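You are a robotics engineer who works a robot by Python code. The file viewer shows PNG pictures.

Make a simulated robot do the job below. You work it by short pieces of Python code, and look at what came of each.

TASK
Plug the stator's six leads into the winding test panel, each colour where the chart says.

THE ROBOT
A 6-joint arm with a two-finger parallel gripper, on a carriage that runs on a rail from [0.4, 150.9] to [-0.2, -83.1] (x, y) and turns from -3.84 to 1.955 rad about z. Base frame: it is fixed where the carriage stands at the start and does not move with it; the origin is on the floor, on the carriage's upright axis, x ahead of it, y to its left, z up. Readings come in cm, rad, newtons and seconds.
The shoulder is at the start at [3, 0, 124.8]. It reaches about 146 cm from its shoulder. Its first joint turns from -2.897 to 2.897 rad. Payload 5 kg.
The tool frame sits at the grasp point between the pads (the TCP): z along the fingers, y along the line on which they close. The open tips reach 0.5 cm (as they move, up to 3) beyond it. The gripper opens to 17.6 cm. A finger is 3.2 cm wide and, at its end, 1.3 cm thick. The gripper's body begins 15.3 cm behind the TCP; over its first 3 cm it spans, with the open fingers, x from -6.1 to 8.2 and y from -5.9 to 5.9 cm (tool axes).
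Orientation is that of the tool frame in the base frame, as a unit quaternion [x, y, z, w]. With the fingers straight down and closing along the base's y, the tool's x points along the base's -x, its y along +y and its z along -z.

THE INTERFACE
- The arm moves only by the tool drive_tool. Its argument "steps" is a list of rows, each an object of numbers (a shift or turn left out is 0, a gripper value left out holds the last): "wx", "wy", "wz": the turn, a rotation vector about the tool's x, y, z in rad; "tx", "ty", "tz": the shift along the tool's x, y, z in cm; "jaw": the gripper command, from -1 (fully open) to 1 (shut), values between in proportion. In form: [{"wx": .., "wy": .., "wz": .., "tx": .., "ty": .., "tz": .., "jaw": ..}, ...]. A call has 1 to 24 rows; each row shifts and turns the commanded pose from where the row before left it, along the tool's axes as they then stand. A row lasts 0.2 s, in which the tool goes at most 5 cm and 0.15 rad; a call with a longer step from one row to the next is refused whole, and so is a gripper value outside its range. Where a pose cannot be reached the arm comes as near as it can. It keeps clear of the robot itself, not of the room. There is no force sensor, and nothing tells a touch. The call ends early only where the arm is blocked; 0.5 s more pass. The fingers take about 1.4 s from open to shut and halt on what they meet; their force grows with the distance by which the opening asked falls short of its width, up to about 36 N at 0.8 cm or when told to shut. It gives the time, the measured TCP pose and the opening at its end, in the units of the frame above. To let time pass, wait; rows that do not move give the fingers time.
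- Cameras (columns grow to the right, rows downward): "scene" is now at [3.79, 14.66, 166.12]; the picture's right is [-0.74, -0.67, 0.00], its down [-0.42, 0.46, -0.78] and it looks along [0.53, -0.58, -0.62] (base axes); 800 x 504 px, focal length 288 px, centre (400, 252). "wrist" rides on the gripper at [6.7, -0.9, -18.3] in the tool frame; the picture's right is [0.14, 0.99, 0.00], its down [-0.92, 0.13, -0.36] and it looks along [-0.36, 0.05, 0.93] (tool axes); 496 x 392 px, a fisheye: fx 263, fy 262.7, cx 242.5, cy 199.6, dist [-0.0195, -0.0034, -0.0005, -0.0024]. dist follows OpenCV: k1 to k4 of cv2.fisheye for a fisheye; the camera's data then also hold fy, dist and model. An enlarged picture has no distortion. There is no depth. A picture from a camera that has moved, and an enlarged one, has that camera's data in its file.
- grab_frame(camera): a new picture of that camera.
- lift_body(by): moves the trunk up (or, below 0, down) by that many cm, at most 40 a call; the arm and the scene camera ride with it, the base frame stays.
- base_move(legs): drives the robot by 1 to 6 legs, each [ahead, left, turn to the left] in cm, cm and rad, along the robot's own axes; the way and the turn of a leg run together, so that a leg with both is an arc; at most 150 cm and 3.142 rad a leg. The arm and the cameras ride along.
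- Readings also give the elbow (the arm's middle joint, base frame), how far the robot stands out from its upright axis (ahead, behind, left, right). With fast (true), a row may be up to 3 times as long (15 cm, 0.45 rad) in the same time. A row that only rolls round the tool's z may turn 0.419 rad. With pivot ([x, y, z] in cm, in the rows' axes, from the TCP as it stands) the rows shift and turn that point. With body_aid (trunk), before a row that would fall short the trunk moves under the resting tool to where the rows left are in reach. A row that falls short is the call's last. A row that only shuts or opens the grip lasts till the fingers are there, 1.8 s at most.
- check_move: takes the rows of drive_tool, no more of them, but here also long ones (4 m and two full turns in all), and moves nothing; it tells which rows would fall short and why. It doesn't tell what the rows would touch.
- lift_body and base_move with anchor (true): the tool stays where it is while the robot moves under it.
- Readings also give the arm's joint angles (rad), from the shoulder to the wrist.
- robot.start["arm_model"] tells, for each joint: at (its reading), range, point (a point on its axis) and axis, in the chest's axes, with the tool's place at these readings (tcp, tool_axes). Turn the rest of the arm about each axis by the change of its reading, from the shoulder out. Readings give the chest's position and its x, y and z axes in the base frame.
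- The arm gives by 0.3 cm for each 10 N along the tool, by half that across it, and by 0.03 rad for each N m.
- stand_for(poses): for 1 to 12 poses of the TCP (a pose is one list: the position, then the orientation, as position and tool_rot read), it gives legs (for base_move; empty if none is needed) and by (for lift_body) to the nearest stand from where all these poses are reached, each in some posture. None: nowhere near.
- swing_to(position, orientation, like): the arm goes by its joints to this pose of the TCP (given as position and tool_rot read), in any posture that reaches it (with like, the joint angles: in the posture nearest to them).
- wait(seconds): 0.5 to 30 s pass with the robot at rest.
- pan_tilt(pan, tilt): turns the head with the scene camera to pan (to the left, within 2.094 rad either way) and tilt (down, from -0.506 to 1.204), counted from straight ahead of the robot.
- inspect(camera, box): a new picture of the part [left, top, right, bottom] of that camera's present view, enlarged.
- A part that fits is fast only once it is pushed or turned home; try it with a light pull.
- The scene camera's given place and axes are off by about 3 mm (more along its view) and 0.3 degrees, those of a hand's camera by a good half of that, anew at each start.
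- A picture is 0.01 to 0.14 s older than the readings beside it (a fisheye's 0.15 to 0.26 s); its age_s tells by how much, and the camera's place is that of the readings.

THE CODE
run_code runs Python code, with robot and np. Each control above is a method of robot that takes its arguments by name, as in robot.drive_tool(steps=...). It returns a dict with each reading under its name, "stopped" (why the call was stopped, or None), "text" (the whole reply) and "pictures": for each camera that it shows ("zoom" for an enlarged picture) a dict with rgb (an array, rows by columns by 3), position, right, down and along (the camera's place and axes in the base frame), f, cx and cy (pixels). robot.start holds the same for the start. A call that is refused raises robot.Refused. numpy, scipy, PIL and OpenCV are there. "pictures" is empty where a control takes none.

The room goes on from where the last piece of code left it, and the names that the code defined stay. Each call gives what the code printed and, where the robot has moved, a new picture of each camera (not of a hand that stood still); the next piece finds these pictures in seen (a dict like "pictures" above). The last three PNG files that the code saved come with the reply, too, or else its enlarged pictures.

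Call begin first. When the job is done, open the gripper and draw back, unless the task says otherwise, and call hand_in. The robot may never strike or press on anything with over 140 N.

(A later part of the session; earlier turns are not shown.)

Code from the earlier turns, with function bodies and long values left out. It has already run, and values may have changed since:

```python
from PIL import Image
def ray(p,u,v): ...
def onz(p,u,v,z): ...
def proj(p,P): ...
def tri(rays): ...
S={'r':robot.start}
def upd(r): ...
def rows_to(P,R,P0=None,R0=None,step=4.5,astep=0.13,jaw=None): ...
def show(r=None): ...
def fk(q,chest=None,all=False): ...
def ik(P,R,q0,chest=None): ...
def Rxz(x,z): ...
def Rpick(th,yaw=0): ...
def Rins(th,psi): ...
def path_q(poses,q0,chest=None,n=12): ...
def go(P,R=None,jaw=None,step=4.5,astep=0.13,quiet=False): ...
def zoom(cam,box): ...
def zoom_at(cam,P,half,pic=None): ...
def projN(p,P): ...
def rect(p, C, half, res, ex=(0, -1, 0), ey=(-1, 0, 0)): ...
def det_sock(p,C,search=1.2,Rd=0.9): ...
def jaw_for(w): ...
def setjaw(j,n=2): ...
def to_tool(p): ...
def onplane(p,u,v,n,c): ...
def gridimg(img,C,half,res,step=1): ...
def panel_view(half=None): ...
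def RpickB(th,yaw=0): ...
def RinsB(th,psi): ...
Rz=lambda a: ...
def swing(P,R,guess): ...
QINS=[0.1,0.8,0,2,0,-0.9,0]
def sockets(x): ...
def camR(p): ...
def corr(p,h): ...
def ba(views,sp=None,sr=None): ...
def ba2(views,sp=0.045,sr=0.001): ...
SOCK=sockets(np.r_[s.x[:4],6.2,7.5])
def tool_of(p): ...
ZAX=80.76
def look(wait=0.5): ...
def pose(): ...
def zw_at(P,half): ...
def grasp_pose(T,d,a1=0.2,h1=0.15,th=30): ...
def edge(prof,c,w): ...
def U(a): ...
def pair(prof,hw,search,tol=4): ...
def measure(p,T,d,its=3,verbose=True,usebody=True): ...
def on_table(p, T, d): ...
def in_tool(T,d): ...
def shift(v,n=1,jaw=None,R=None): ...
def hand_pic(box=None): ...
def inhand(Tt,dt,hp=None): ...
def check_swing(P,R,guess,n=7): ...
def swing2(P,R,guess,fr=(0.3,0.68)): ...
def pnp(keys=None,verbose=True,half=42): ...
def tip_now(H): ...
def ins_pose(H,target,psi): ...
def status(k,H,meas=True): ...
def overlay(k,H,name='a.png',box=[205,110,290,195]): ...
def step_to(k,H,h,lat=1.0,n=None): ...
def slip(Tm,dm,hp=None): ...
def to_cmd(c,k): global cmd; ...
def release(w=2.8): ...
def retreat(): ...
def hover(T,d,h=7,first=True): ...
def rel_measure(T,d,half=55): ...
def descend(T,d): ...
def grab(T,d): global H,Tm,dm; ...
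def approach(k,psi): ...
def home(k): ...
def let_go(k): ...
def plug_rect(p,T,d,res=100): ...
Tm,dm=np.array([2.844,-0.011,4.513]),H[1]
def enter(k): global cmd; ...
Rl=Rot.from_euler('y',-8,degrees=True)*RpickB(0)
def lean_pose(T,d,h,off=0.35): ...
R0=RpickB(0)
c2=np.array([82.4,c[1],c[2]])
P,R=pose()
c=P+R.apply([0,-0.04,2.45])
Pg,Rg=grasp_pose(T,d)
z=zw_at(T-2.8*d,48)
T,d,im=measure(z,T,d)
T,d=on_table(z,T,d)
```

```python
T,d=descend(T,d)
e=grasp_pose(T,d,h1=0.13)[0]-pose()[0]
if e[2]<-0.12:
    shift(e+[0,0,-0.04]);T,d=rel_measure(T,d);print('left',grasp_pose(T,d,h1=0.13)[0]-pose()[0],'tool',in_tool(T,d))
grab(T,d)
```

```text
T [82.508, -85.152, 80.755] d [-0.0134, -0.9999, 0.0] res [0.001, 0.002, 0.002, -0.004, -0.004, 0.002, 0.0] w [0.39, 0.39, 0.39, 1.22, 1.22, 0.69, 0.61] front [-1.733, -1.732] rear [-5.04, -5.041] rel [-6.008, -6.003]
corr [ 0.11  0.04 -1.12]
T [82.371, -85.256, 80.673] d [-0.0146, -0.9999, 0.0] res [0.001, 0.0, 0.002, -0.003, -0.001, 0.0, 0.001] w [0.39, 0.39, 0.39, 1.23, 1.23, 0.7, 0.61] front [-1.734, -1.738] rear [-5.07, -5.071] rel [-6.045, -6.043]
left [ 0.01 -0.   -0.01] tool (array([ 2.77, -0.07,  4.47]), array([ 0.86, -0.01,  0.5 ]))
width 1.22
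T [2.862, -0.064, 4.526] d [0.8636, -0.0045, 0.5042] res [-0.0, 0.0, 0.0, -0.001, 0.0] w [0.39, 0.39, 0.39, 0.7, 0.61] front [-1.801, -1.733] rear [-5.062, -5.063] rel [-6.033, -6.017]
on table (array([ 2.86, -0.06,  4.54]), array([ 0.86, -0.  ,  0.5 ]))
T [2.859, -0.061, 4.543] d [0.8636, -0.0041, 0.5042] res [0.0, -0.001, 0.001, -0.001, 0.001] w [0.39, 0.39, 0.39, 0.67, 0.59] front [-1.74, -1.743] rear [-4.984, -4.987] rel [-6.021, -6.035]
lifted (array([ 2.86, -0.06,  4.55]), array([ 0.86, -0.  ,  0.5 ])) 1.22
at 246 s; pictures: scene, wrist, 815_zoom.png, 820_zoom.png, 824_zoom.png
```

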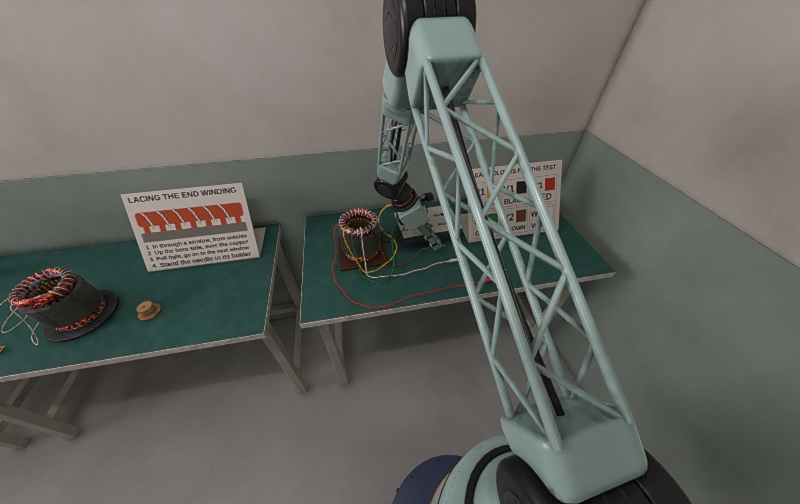

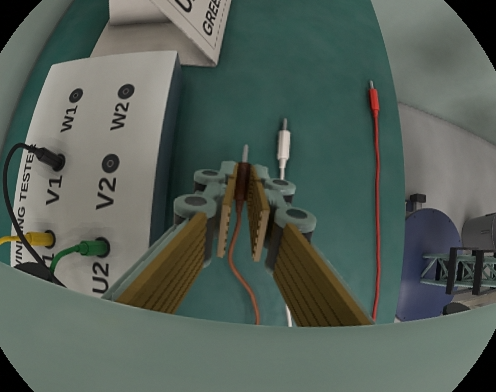

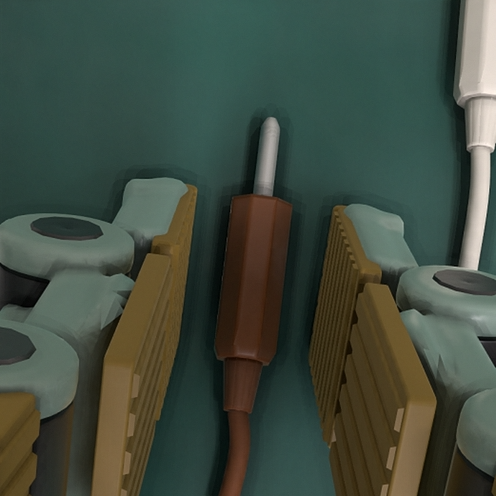

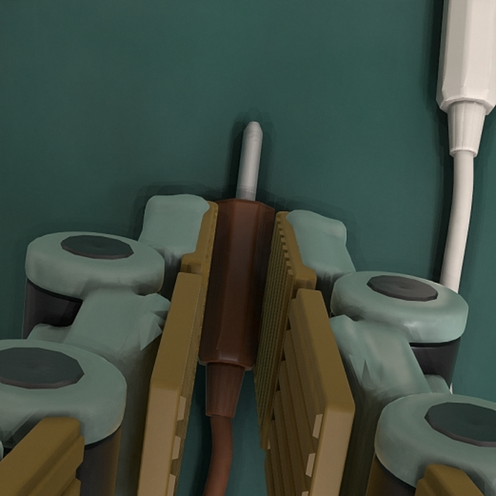

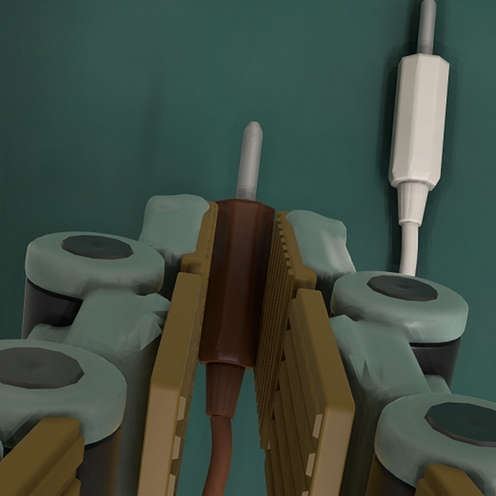

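```python
go([81,-81,98],None,step=3)
swing2([83,-80.5,99],RinsB(30,8),QINS)
look();print(S['r']['gripper_width'],inhand(Tm,dm))
zs1=zoom('scene',[320,150,520,310])
```

```text
pos [80.85, -81.0, 98.0] rot [-0.677, 0.689, -0.179, -0.186] w 1.22 j [-0.079, 0.833, 0.0, 1.778, -0.799, 0.764, -0.822] t 247.6
pos [81.41, -80.89, 98.34] rot [-0.54, 0.828, -0.133, 0.071] w 1.22 j [0.077, 0.717, 0.0, 1.986, -0.665, 0.202, -0.595] t 249.6
pos [82.28, -80.76, 98.57] rot [-0.278, 0.9, -0.044, 0.334] w 1.22 j [0.229, 0.738, 0.0, 2.215, -0.52, -0.517, -0.284] t 251.7
pos [83.02, -80.45, 99.02] rot [-0.06, 0.864, 0.035, 0.498] w 1.22 j [0.262, 0.876, 0.0, 2.347, -0.386, -1.122, -0.035] t 253.7
T [3.221, 0.018, 4.751] d [0.8639, 0.011, 0.5036] res [0.085, -0.001, -0.002, 0.001, -0.001] w [0.31, 0.29, 0.31, 0.76, 0.69] front [-1.59, -1.655] rear [-5.31, -5.304] rel [-6.182, -6.196]
1.22 (array([ 3.31, -0.01,  4.15]), array([0.86, 0.01, 0.5 ]))
at 254 s; pictures: scene, wrist, 832_zoom.png, 833_zoom.png
```

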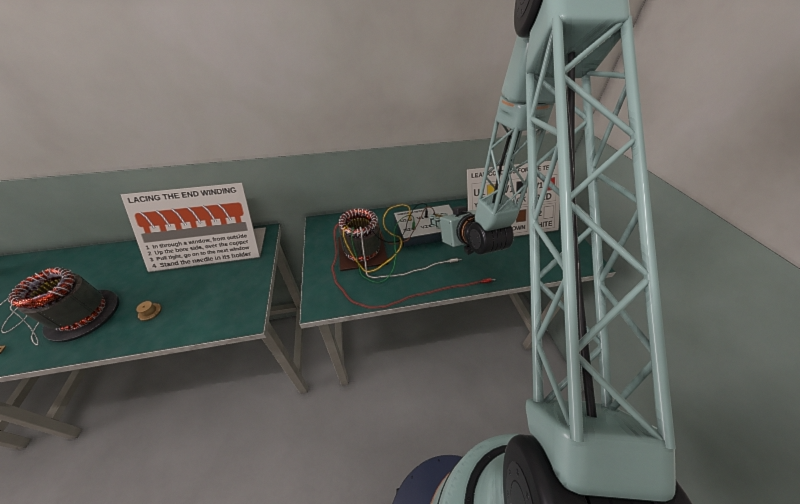

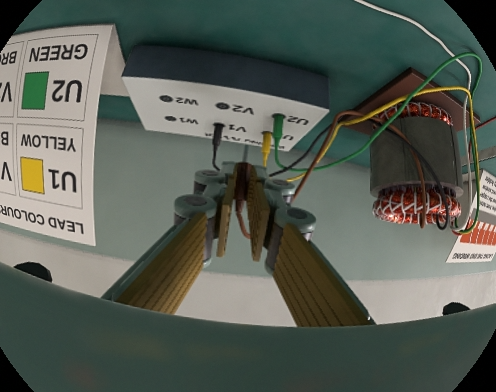

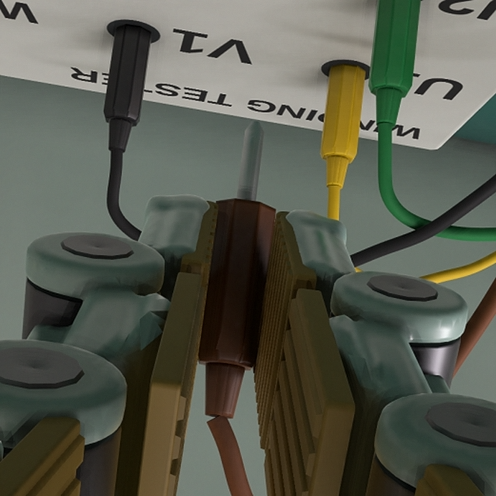

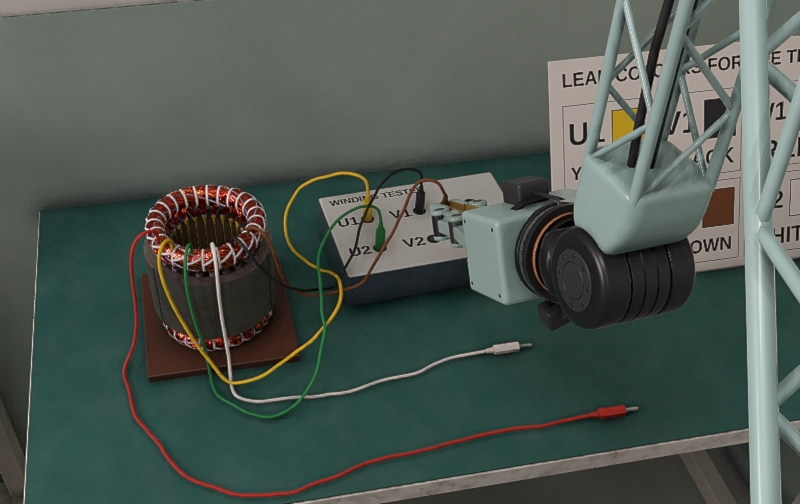

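```python
H=(np.array([2.862,-0.045,4.53]),np.array([0.864,-0.001,0.5035]))
def approach(k,psi,h0=7):
    go(*ins_pose(H,SOCK[k]+[0,0,h0],psi),step=2,quiet=True)
    go(*ins_pose(H,SOCK[k]+[0,0,3.5],psi),step=2,quiet=True)
    status(k,H);print(inhand(Tm,dm))
    go(*ins_pose(H,SOCK[k]+[0,0,1.0],psi),step=1,quiet=True)
    status(k,H);step_to(k,H,0.35,lat=0.7);pnp();overlay(k,H)
approach('V2',8)
```

```text
tip-sock [0.039, -0.018, 3.47] dir [-0.0, 0.001, -1.0] w 1.22
T [2.861, -0.094, 4.546] d [0.8635, -0.0087, 0.5043] res [-0.077, -0.001, 0.005, -0.003, 0.002] w [0.44, 0.3, 0.3, 0.68, 0.59] front [-2.041, -1.735] rear [-5.057, -4.999] rel [-6.031, -6.041]
(array([ 2.86, -0.1 ,  4.52]), array([ 0.86, -0.01,  0.5 ]))
tip-sock [-0.059, -0.04, 1.069] dir [-0.0, 0.001, -1.0] w 1.22
tip-sock [0.014, 0.044, 0.329] dir [0.0, 0.001, -1.0] w 1.22
skip V1 (37, np.float64(0.899), np.float64(0.004))
pnp ['U1', 'W1', 'U2', 'V2', 'W2'] h [-0.0463, 0.0425, -0.0572, 0.0007, -0.0008, 0.0017] res px [0.0, -0.0, -0.1, -0.2, -0.0, 0.0, 0.1, 0.2, -0.0, -0.0]
at 260 s; pictures: scene, wrist, a.png
```

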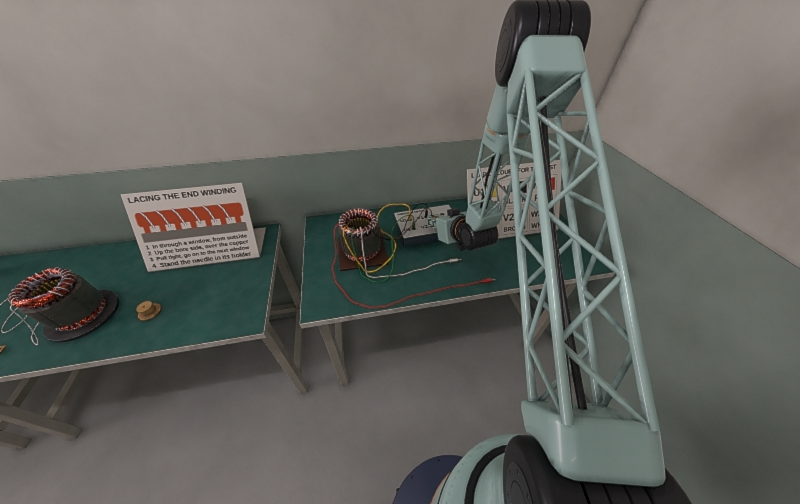

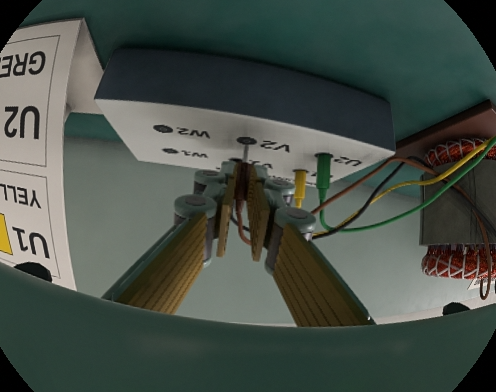

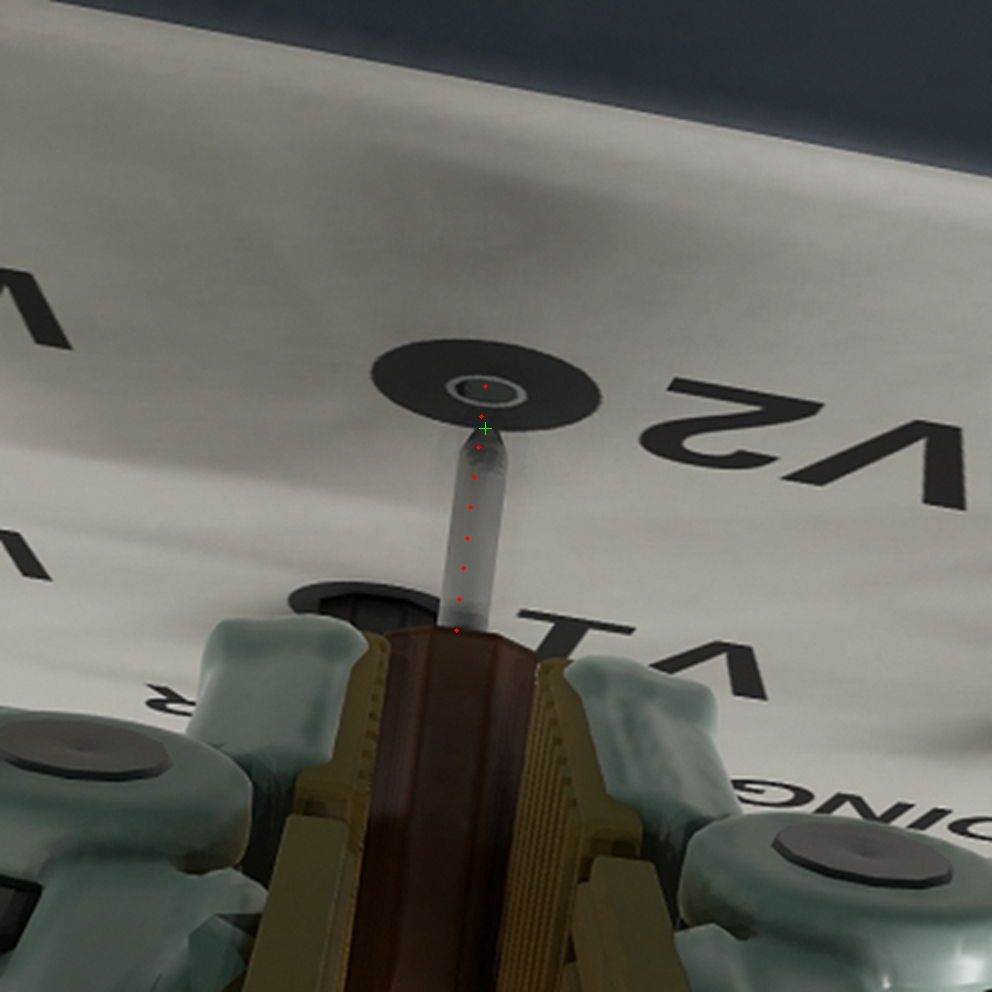

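```python
if enter('V2') and tip_now(H)[0][2]-SOCK['V2'][2]<-0.33: home('V2')
```

```text
tip-sock [-0.043, -0.015, -0.475] dir [-0.002, 0.0, -1.0] w 1.22
([-6.028, -6.035], [-4.984, -4.97, -4.995])
cmd -1.0 tip-sock [-0.035, -0.009, -0.912] dir [-0.002, 0.002, -1.0] w 1.22
cmd -1.5 tip-sock [-0.024, -0.016, -1.278] dir [0.004, 0.003, -1.0] w 1.22
cmd -1.9 tip-sock [-0.022, -0.021, -1.579] dir [0.005, 0.003, -1.0] w 1.22
cmd -2.2 tip-sock [-0.02, -0.012, -1.804] dir [0.01, 0.0, -1.0] w 1.22
cmd -2.45 tip-sock [-0.003, -0.019, -1.811] dir [0.014, 0.002, -1.0] w 1.22
cmd -1.85 tip-sock [-0.011, -0.018, -1.804] dir [-0.001, 0.002, -1.0] w 1.22
cmd -1.65 tip-sock [-0.016, -0.013, -1.798] dir [-0.003, 0.001, -1.0] w 1.22
cmd -2.35 tip-sock [0.002, -0.018, -1.806] dir [0.01, 0.001, -1.0] w 1.22
cmd -1.87 tip-sock [0.0, -0.021, -1.806] dir [0.001, 0.0, -1.0] w 1.22
([-6.033, -6.038], [-5.061, -4.978, -5.002])
at 272 s; pictures: scene, wrist, b.png, a.png
```

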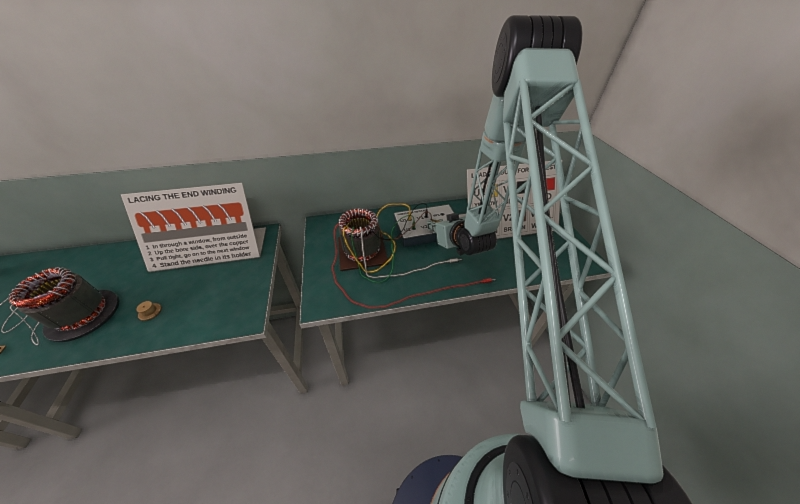

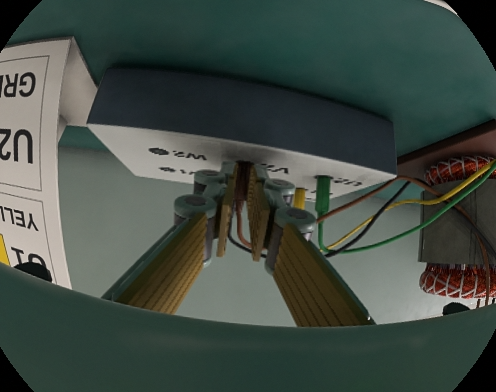

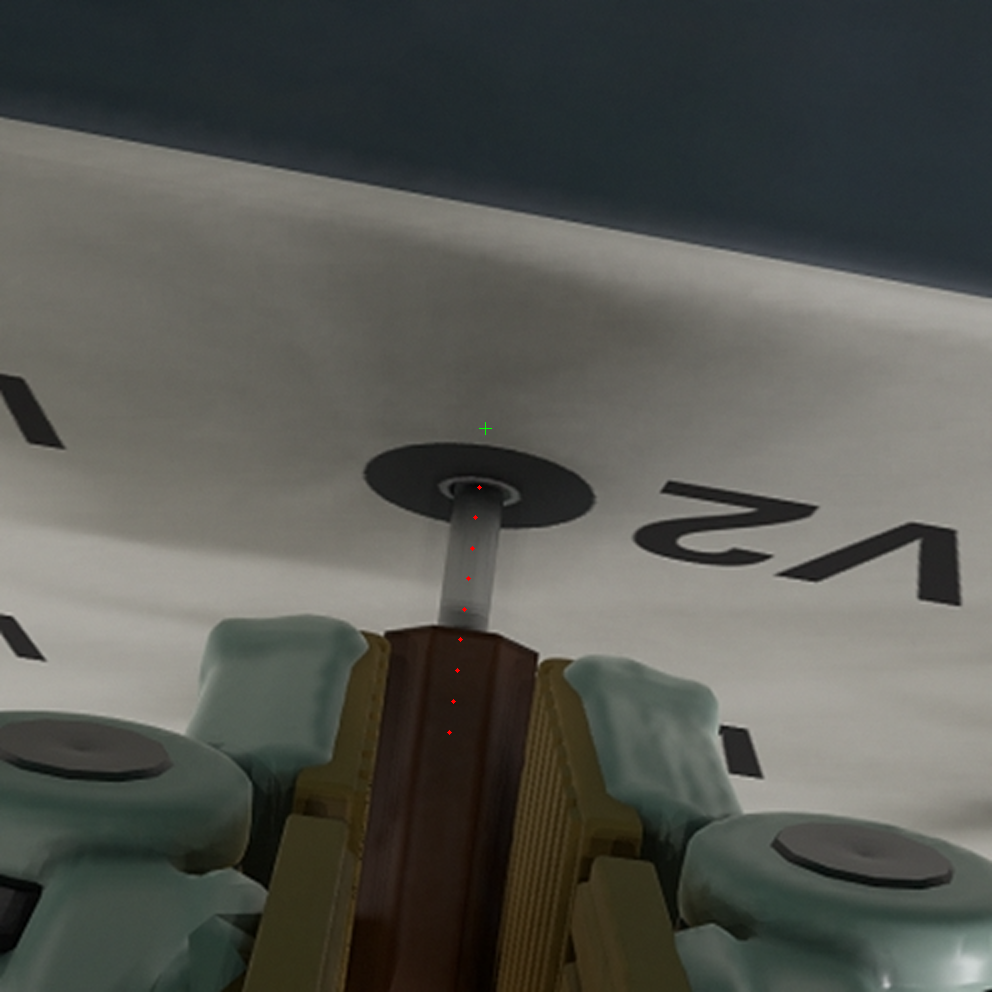

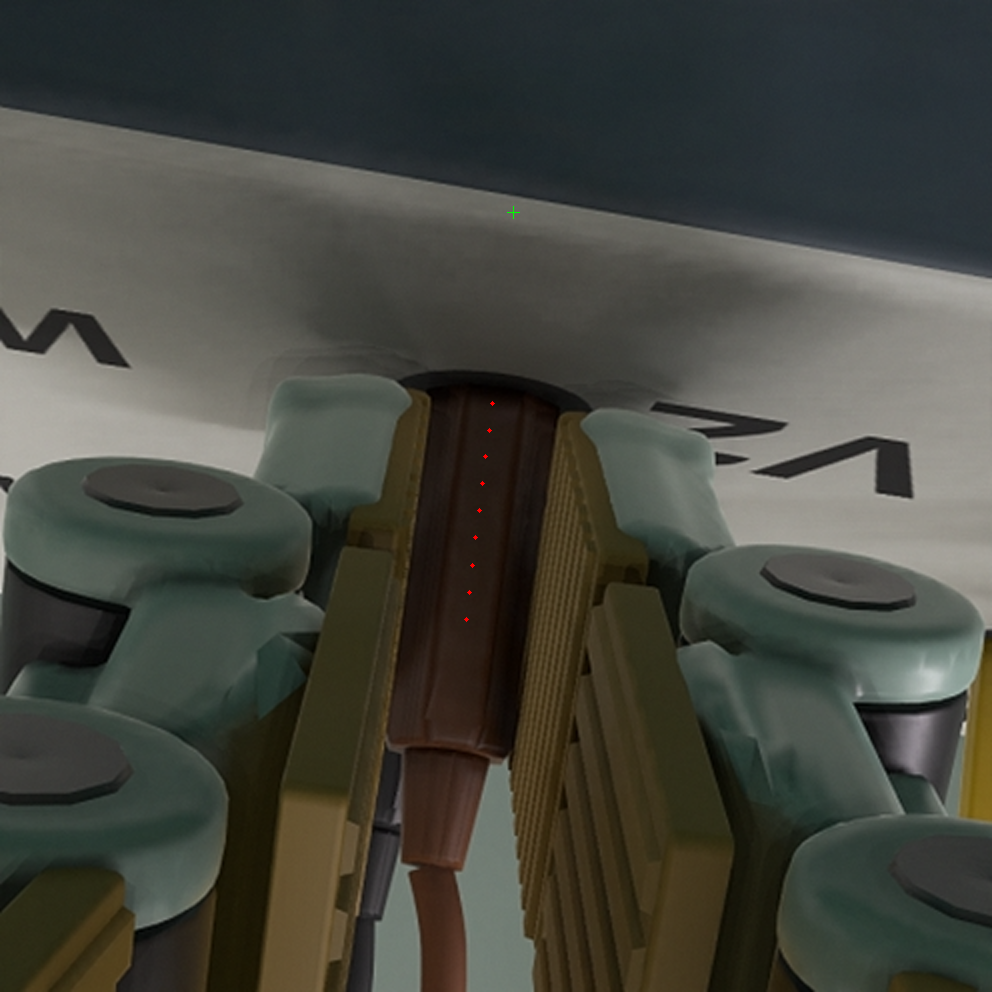

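```python
let_go('V2');retreat()
T,d=hover([65.9,-100.1,ZAX],[0,-1,0]);print(T,d)
zs1=zoom('scene',[320,160,520,320]);Image.fromarray(zs1['rgb']).save('b.png')
```

```text
2.8
pos [75.72, -85.17, 107.31] rot [-0.252, 0.9, -0.049, 0.353] w 2.58 j [0.332, 0.572, 0.0, 2.346, -0.632, -0.538, -0.211] t 281.1
pos [70.4, -89.19, 106.2] rot [-0.52, 0.838, -0.154, 0.056] w 2.58 j [0.199, 0.527, 0.0, 2.187, -0.846, 0.194, -0.496] t 283.4
pos [65.74, -92.49, 105.4] rot [0.684, -0.683, 0.183, 0.18] w 2.58 j [0.086, 0.604, 0.0, 2.136, -1.03, 0.613, -0.735] t 284.9
pos [65.86, -95.44, 90.03] rot [-0.682, 0.683, -0.184, -0.187] w 2.58 j [0.126, 0.846, 0.0, 2.135, -1.415, 0.532, -0.325] t 286.5
T [65.809, -99.949, 80.763] d [-0.0013, -1.0, 0.0] res [0.002, 0.001, 0.002, -0.004, -0.005, 0.001, 0.001] w [0.39, 0.39, 0.39, 1.21, 1.21, 0.68, 0.6] front [-1.743, -1.75] rear [-5.032, -5.033] rel [-6.003, -6.001]
[ 65.81 -99.95  80.76] [-0. -1.  0.]
at 287 s; pictures: scene, wrist, c.png, a.png, b.png
```

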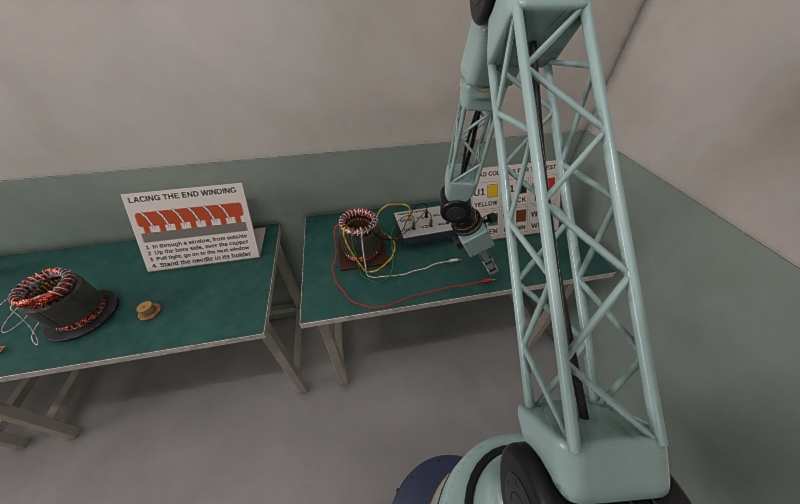

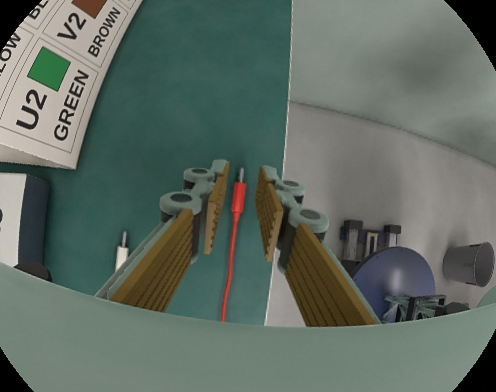

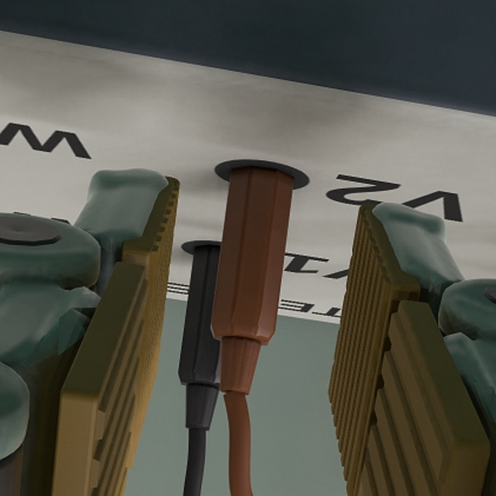

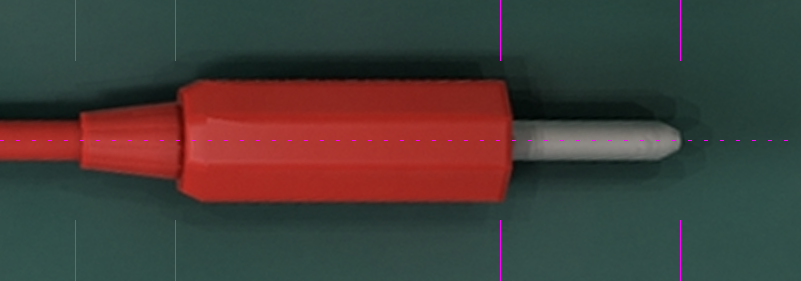

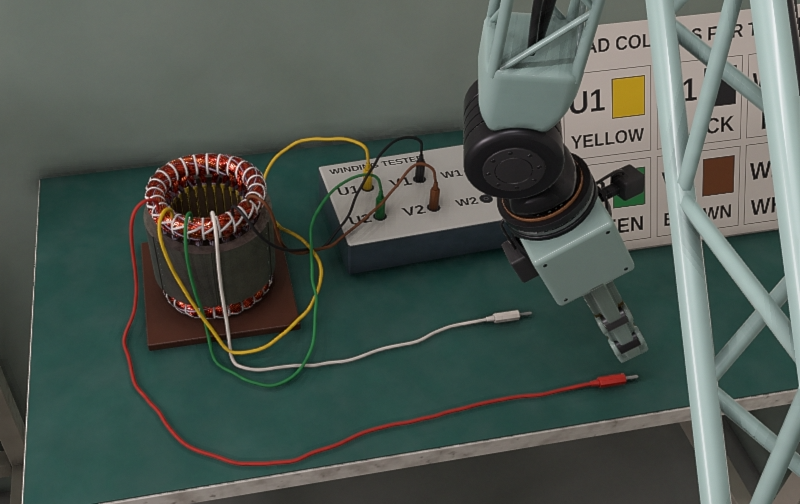

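```python
def take():
    global T,d
    T,d=descend(T,d)
    e=grasp_pose(T,d,h1=0.13)[0]-pose()[0]
    if e[2]<-0.12:
        shift(e+[0,0,-0.04]);T,d=rel_measure(T,d);print('left',grasp_pose(T,d,h1=0.13)[0]-pose()[0],'tool',in_tool(T,d))
    grab(T,d)
take()
```

```text
T [65.729, -100.075, 80.763] d [-0.0042, -1.0, 0.0001] res [0.002, 0.002, 0.002, -0.003, -0.004, 0.001, 0.001] w [0.39, 0.39, 0.39, 1.22, 1.22, 0.69, 0.61] front [-1.733, -1.737] rear [-5.05, -5.052] rel [-6.023, -6.024]
corr [-0.02 -0.01 -1.24]
T [65.653, -100.103, 80.738] d [-0.0035, -1.0, -0.0] res [0.002, 0.002, 0.001, -0.004, -0.004, 0.001, 0.001] w [0.39, 0.39, 0.39, 1.23, 1.22, 0.7, 0.61] front [-1.736, -1.74] rear [-5.073, -5.074] rel [-6.044, -6.049]
left [-0.03  0.   -0.1 ] tool (array([ 2.73, -0.01,  4.54]), array([ 0.86, -0.  ,  0.5 ]))
width 1.2
T [2.755, -0.037, 4.552] d [0.865, 0.0007, 0.5018] res [-0.001, 0.0, 0.001, -0.0, 0.0] w [0.39, 0.39, 0.4, 0.7, 0.62] front [-1.715, -1.742] rear [-5.079, -5.08] rel [-6.055, -6.057]
on table (array([ 2.77, -0.04,  4.45]), array([0.86, 0.  , 0.5 ]))
T [2.771, -0.035, 4.453] d [0.865, 0.0016, 0.5018] res [-0.037, 0.003, 0.004, -0.0, -0.0] w [0.31, 0.39, 0.39, 0.67, 0.59] front [-1.724, -1.746] rear [-4.978, -4.982] rel [-6.024, -6.027]
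lifted (array([ 2.77, -0.03,  4.47]), array([0.87, 0.  , 0.5 ])) 1.2
at 294 s; pictures: scene, wrist, 993_zoom.png, 998_zoom.png, 1002_zoom.png
```

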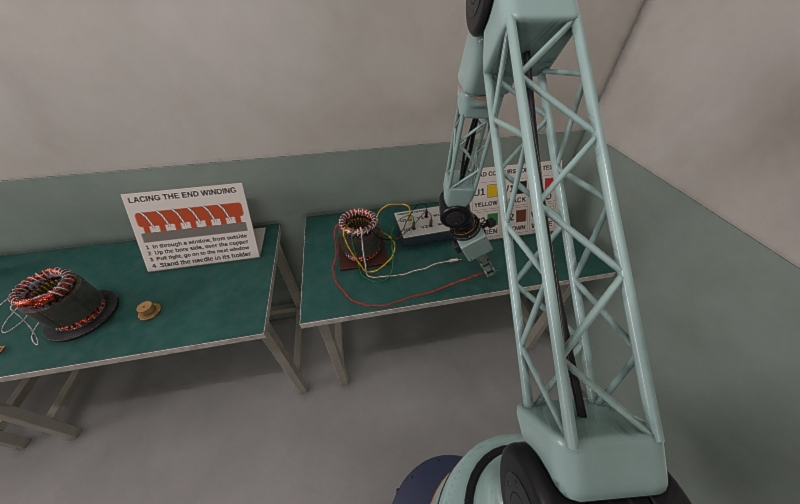

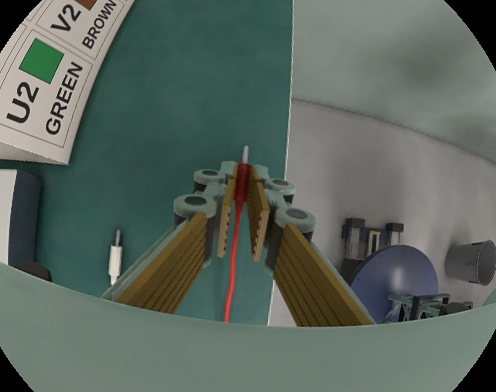

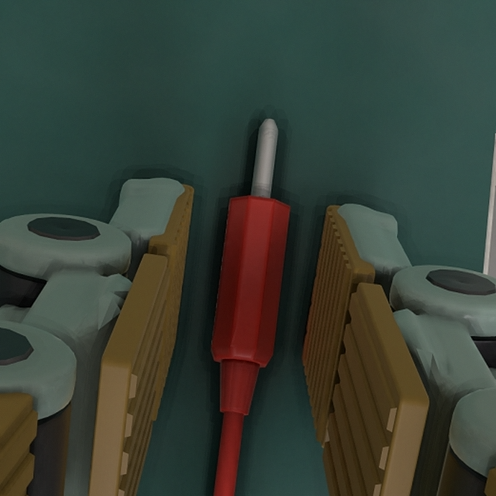

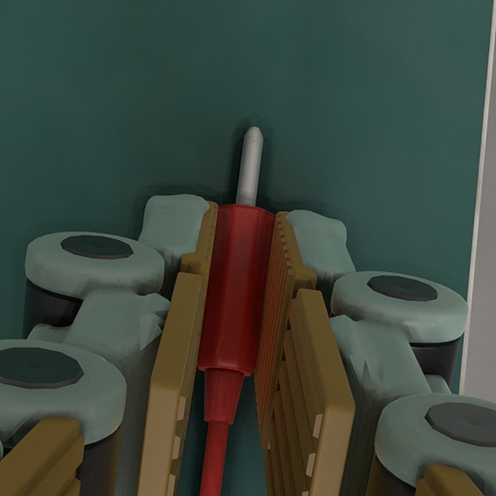

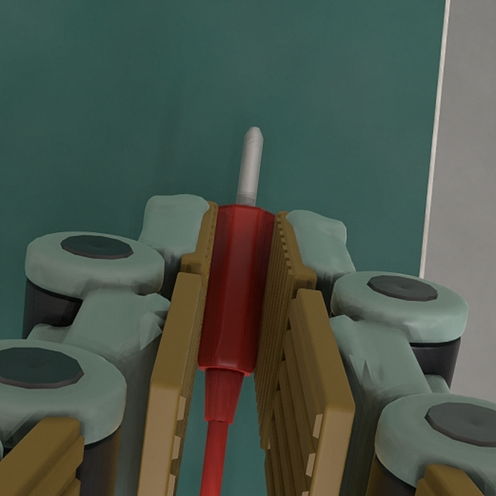

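```python
go([69,-85,112],None,step=3)
swing2([82,-85,110],RinsB(30,2),QINS)
look();print(S['r']['gripper_width'],inhand(Tm,dm))
zs1=zoom('scene',[320,150,520,310])
```

```text
pos [69.13, -85.17, 111.94] rot [-0.682, 0.684, -0.183, -0.184] w 1.2 j [-0.035, 0.543, 0.0, 2.033, -0.808, 0.766, -0.881] t 296.4
pos [72.93, -85.08, 111.39] rot [-0.516, 0.837, -0.163, 0.077] w 1.2 j [0.131, 0.466, 0.0, 2.149, -0.672, 0.25, -0.607] t 298.1
pos [77.84, -85.11, 110.51] rot [-0.238, 0.908, -0.078, 0.337] w 1.2 j [0.274, 0.518, 0.0, 2.293, -0.517, -0.401, -0.236] t 300.2
pos [81.97, -85.05, 109.92] rot [-0.017, 0.866, 0.008, 0.499] w 1.2 j [0.297, 0.667, 0.0, 2.381, -0.354, -0.956, 0.035] t 302.1
T [2.783, -0.031, 4.459] d [0.865, 0.0026, 0.5017] res [0.001, 0.0, -0.002, 0.0, 0.0] w [0.39, 0.39, 0.39, 0.67, 0.59] front [-1.733, -1.746] rear [-4.992, -4.995] rel [-6.032, -6.03]
1.2 (array([ 2.78, -0.03,  4.46]), array([0.87, 0.  , 0.5 ]))
at 303 s; pictures: scene, wrist, 1010_zoom.png, 1011_zoom.png
```

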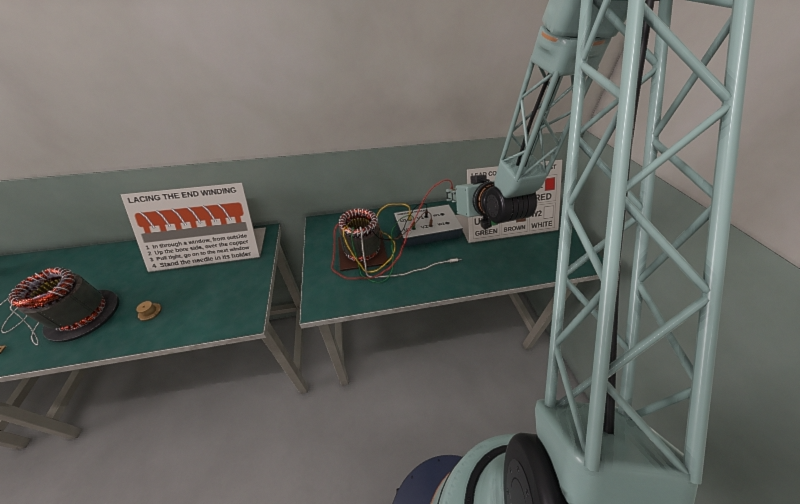

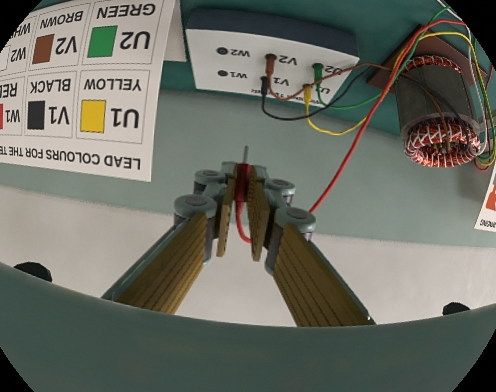

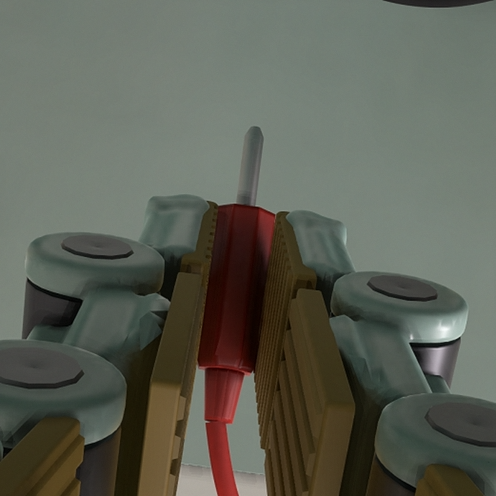

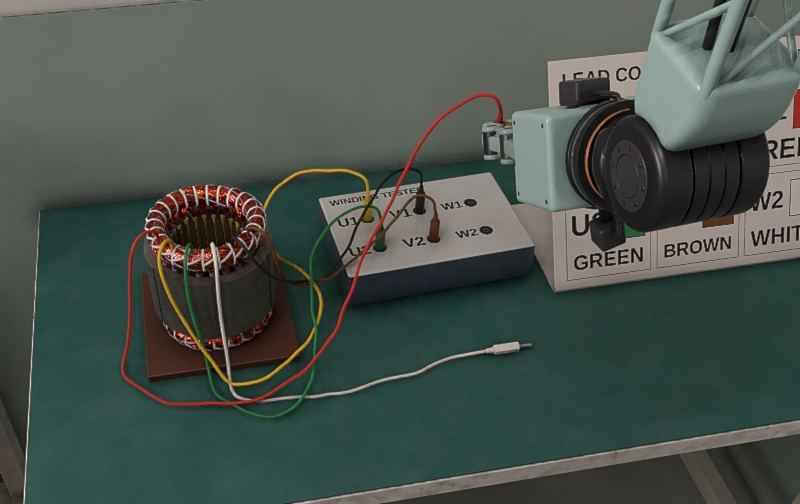

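```python
H=(np.array([2.78,-0.032,4.48]),np.array([0.865,0.0026,0.5017]))
go(*ins_pose(H,SOCK['W1']+[-3,0,12],2),step=2.5,quiet=True)
go(*ins_pose(H,SOCK['W1']+[0,0,7],2),step=2,quiet=True);status('W1',H)
zs1=zoom('scene',[320,150,520,310])
```

```text
tip-sock [0.141, -0.169, 7.118] dir [0.007, 0.001, -1.0] w 1.2
at 306 s; pictures: scene, wrist, 1021_zoom.png, 1022_zoom.png, 1023_zoom.png
```

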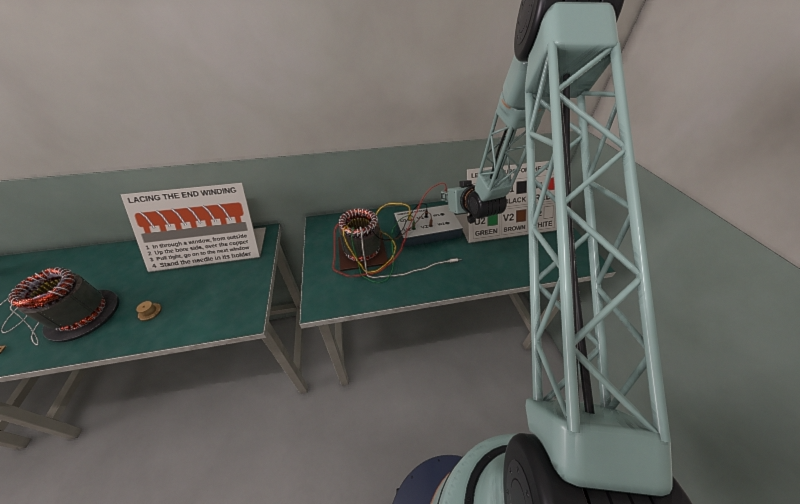

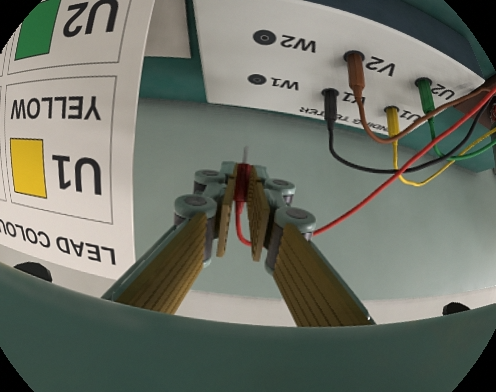

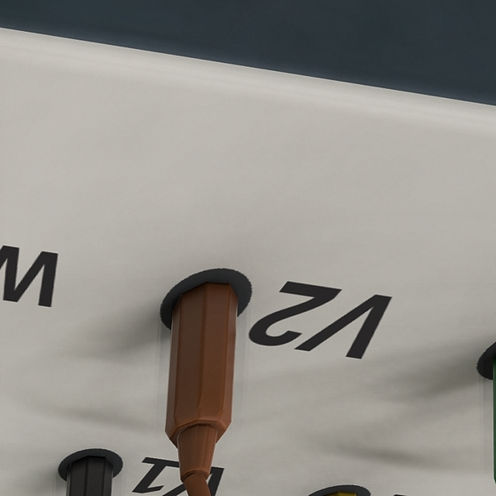

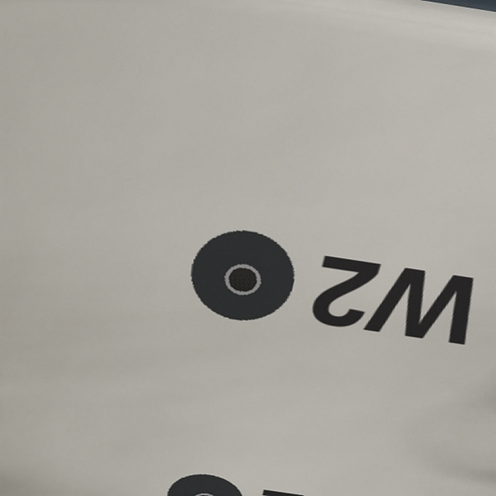

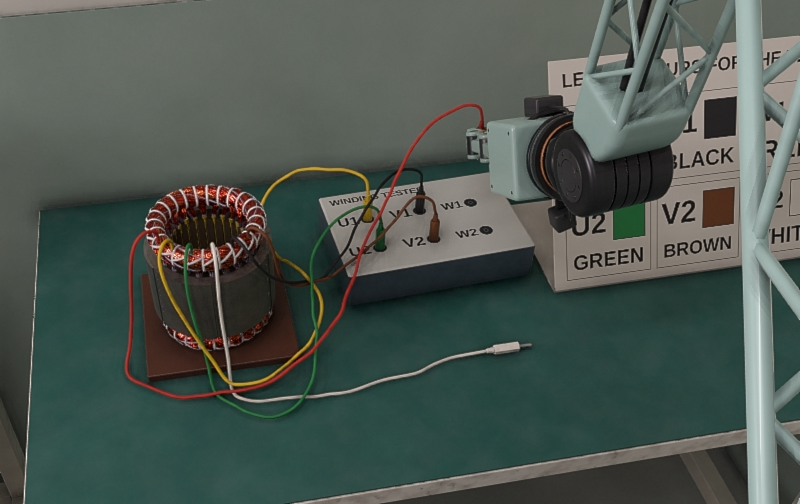

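```python
go(*ins_pose(H,SOCK['W1']+[0,0,3.5],2),step=2,quiet=True);status('W1',H)
go(*ins_pose(H,SOCK['W1']+[0,0,1.0],2),step=1,quiet=True)
status('W1',H);step_to('W1',H,0.35,lat=0.7);pnp();overlay('W1',H);
```

```text
tip-sock [-0.011, 0.065, 3.491] dir [0.001, 0.0, -1.0] w 1.2
tip-sock [-0.042, 0.002, 0.91] dir [-0.002, -0.0, -1.0] w 1.2
tip-sock [-0.045, -0.003, 0.383] dir [-0.002, 0.0, -1.0] w 1.2
pnp ['U1', 'V1', 'W1', 'U2', 'V2', 'W2'] h [0.0958, 0.0166, -0.019, -0.0007, -0.0016, -0.0019] res px [-0.1, -0.1, 0.1, 0.2, -0.4, 0.1, -0.1, -0.1, 0.1, -0.2, 0.2, 0.1]
at 310 s; pictures: scene, wrist, a.png
```

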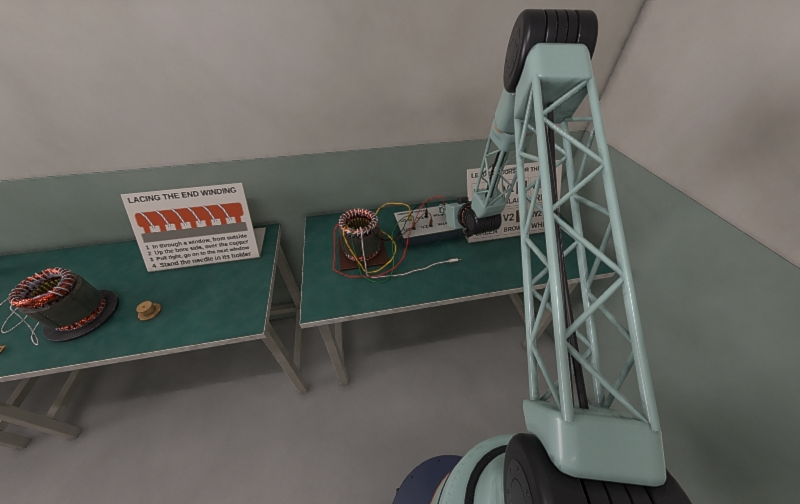

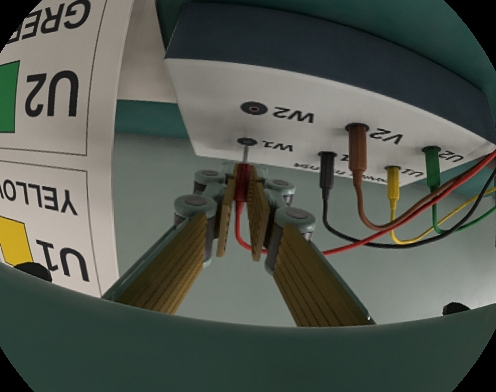

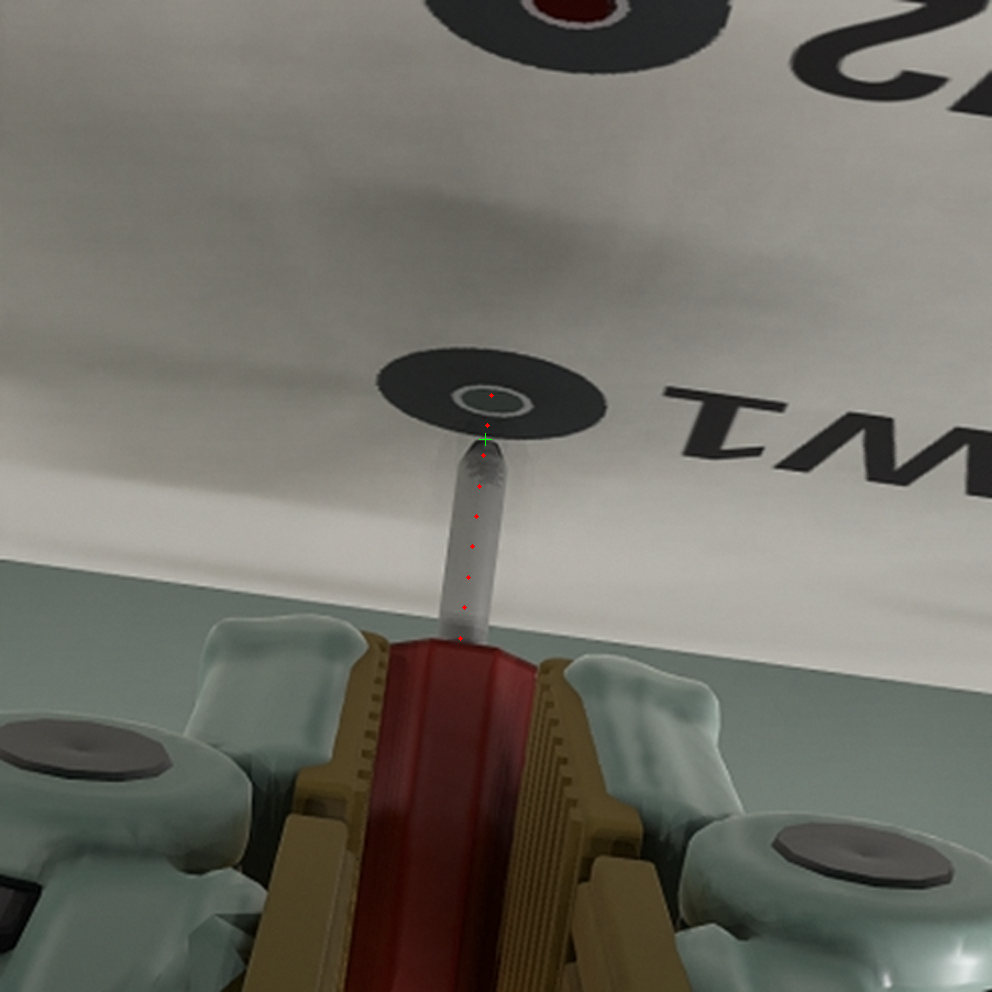

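```python
if enter('W1') and tip_now(H)[0][2]-SOCK['W1'][2]<-0.33: home('W1')
```

```text
tip-sock [-0.027, 0.004, -0.467] dir [-0.001, -0.001, -1.0] w 1.2
([-6.02, -6.015], [-4.978, -4.961, -4.982])
cmd -1.0 tip-sock [-0.027, 0.011, -1.007] dir [-0.001, -0.003, -1.0] w 1.2
cmd -1.5 tip-sock [-0.032, 0.001, -1.323] dir [0.003, -0.0, -1.0] w 1.2
cmd -1.9 tip-sock [-0.021, 0.008, -1.604] dir [0.004, -0.0, -1.0] w 1.2
cmd -2.2 tip-sock [-0.017, 0.006, -1.818] dir [0.007, 0.0, -1.0] w 1.2
cmd -2.45 tip-sock [-0.006, 0.009, -1.821] dir [0.01, -0.0, -1.0] w 1.2
cmd -1.85 tip-sock [-0.013, 0.01, -1.822] dir [0.001, 0.0, -1.0] w 1.2
cmd -1.65 tip-sock [-0.037, -0.001, -1.807] dir [-0.005, -0.0, -1.0] w 1.2
cmd -2.35 tip-sock [-0.016, 0.002, -1.82] dir [0.007, 0.0, -1.0] w 1.2
cmd -1.87 tip-sock [-0.005, 0.01, -1.816] dir [0.003, -0.0, -1.0] w 1.2
([-6.02, -6.017], [-5.041, -4.962, -4.985])
at 322 s; pictures: scene, wrist, b.png, a.png
```

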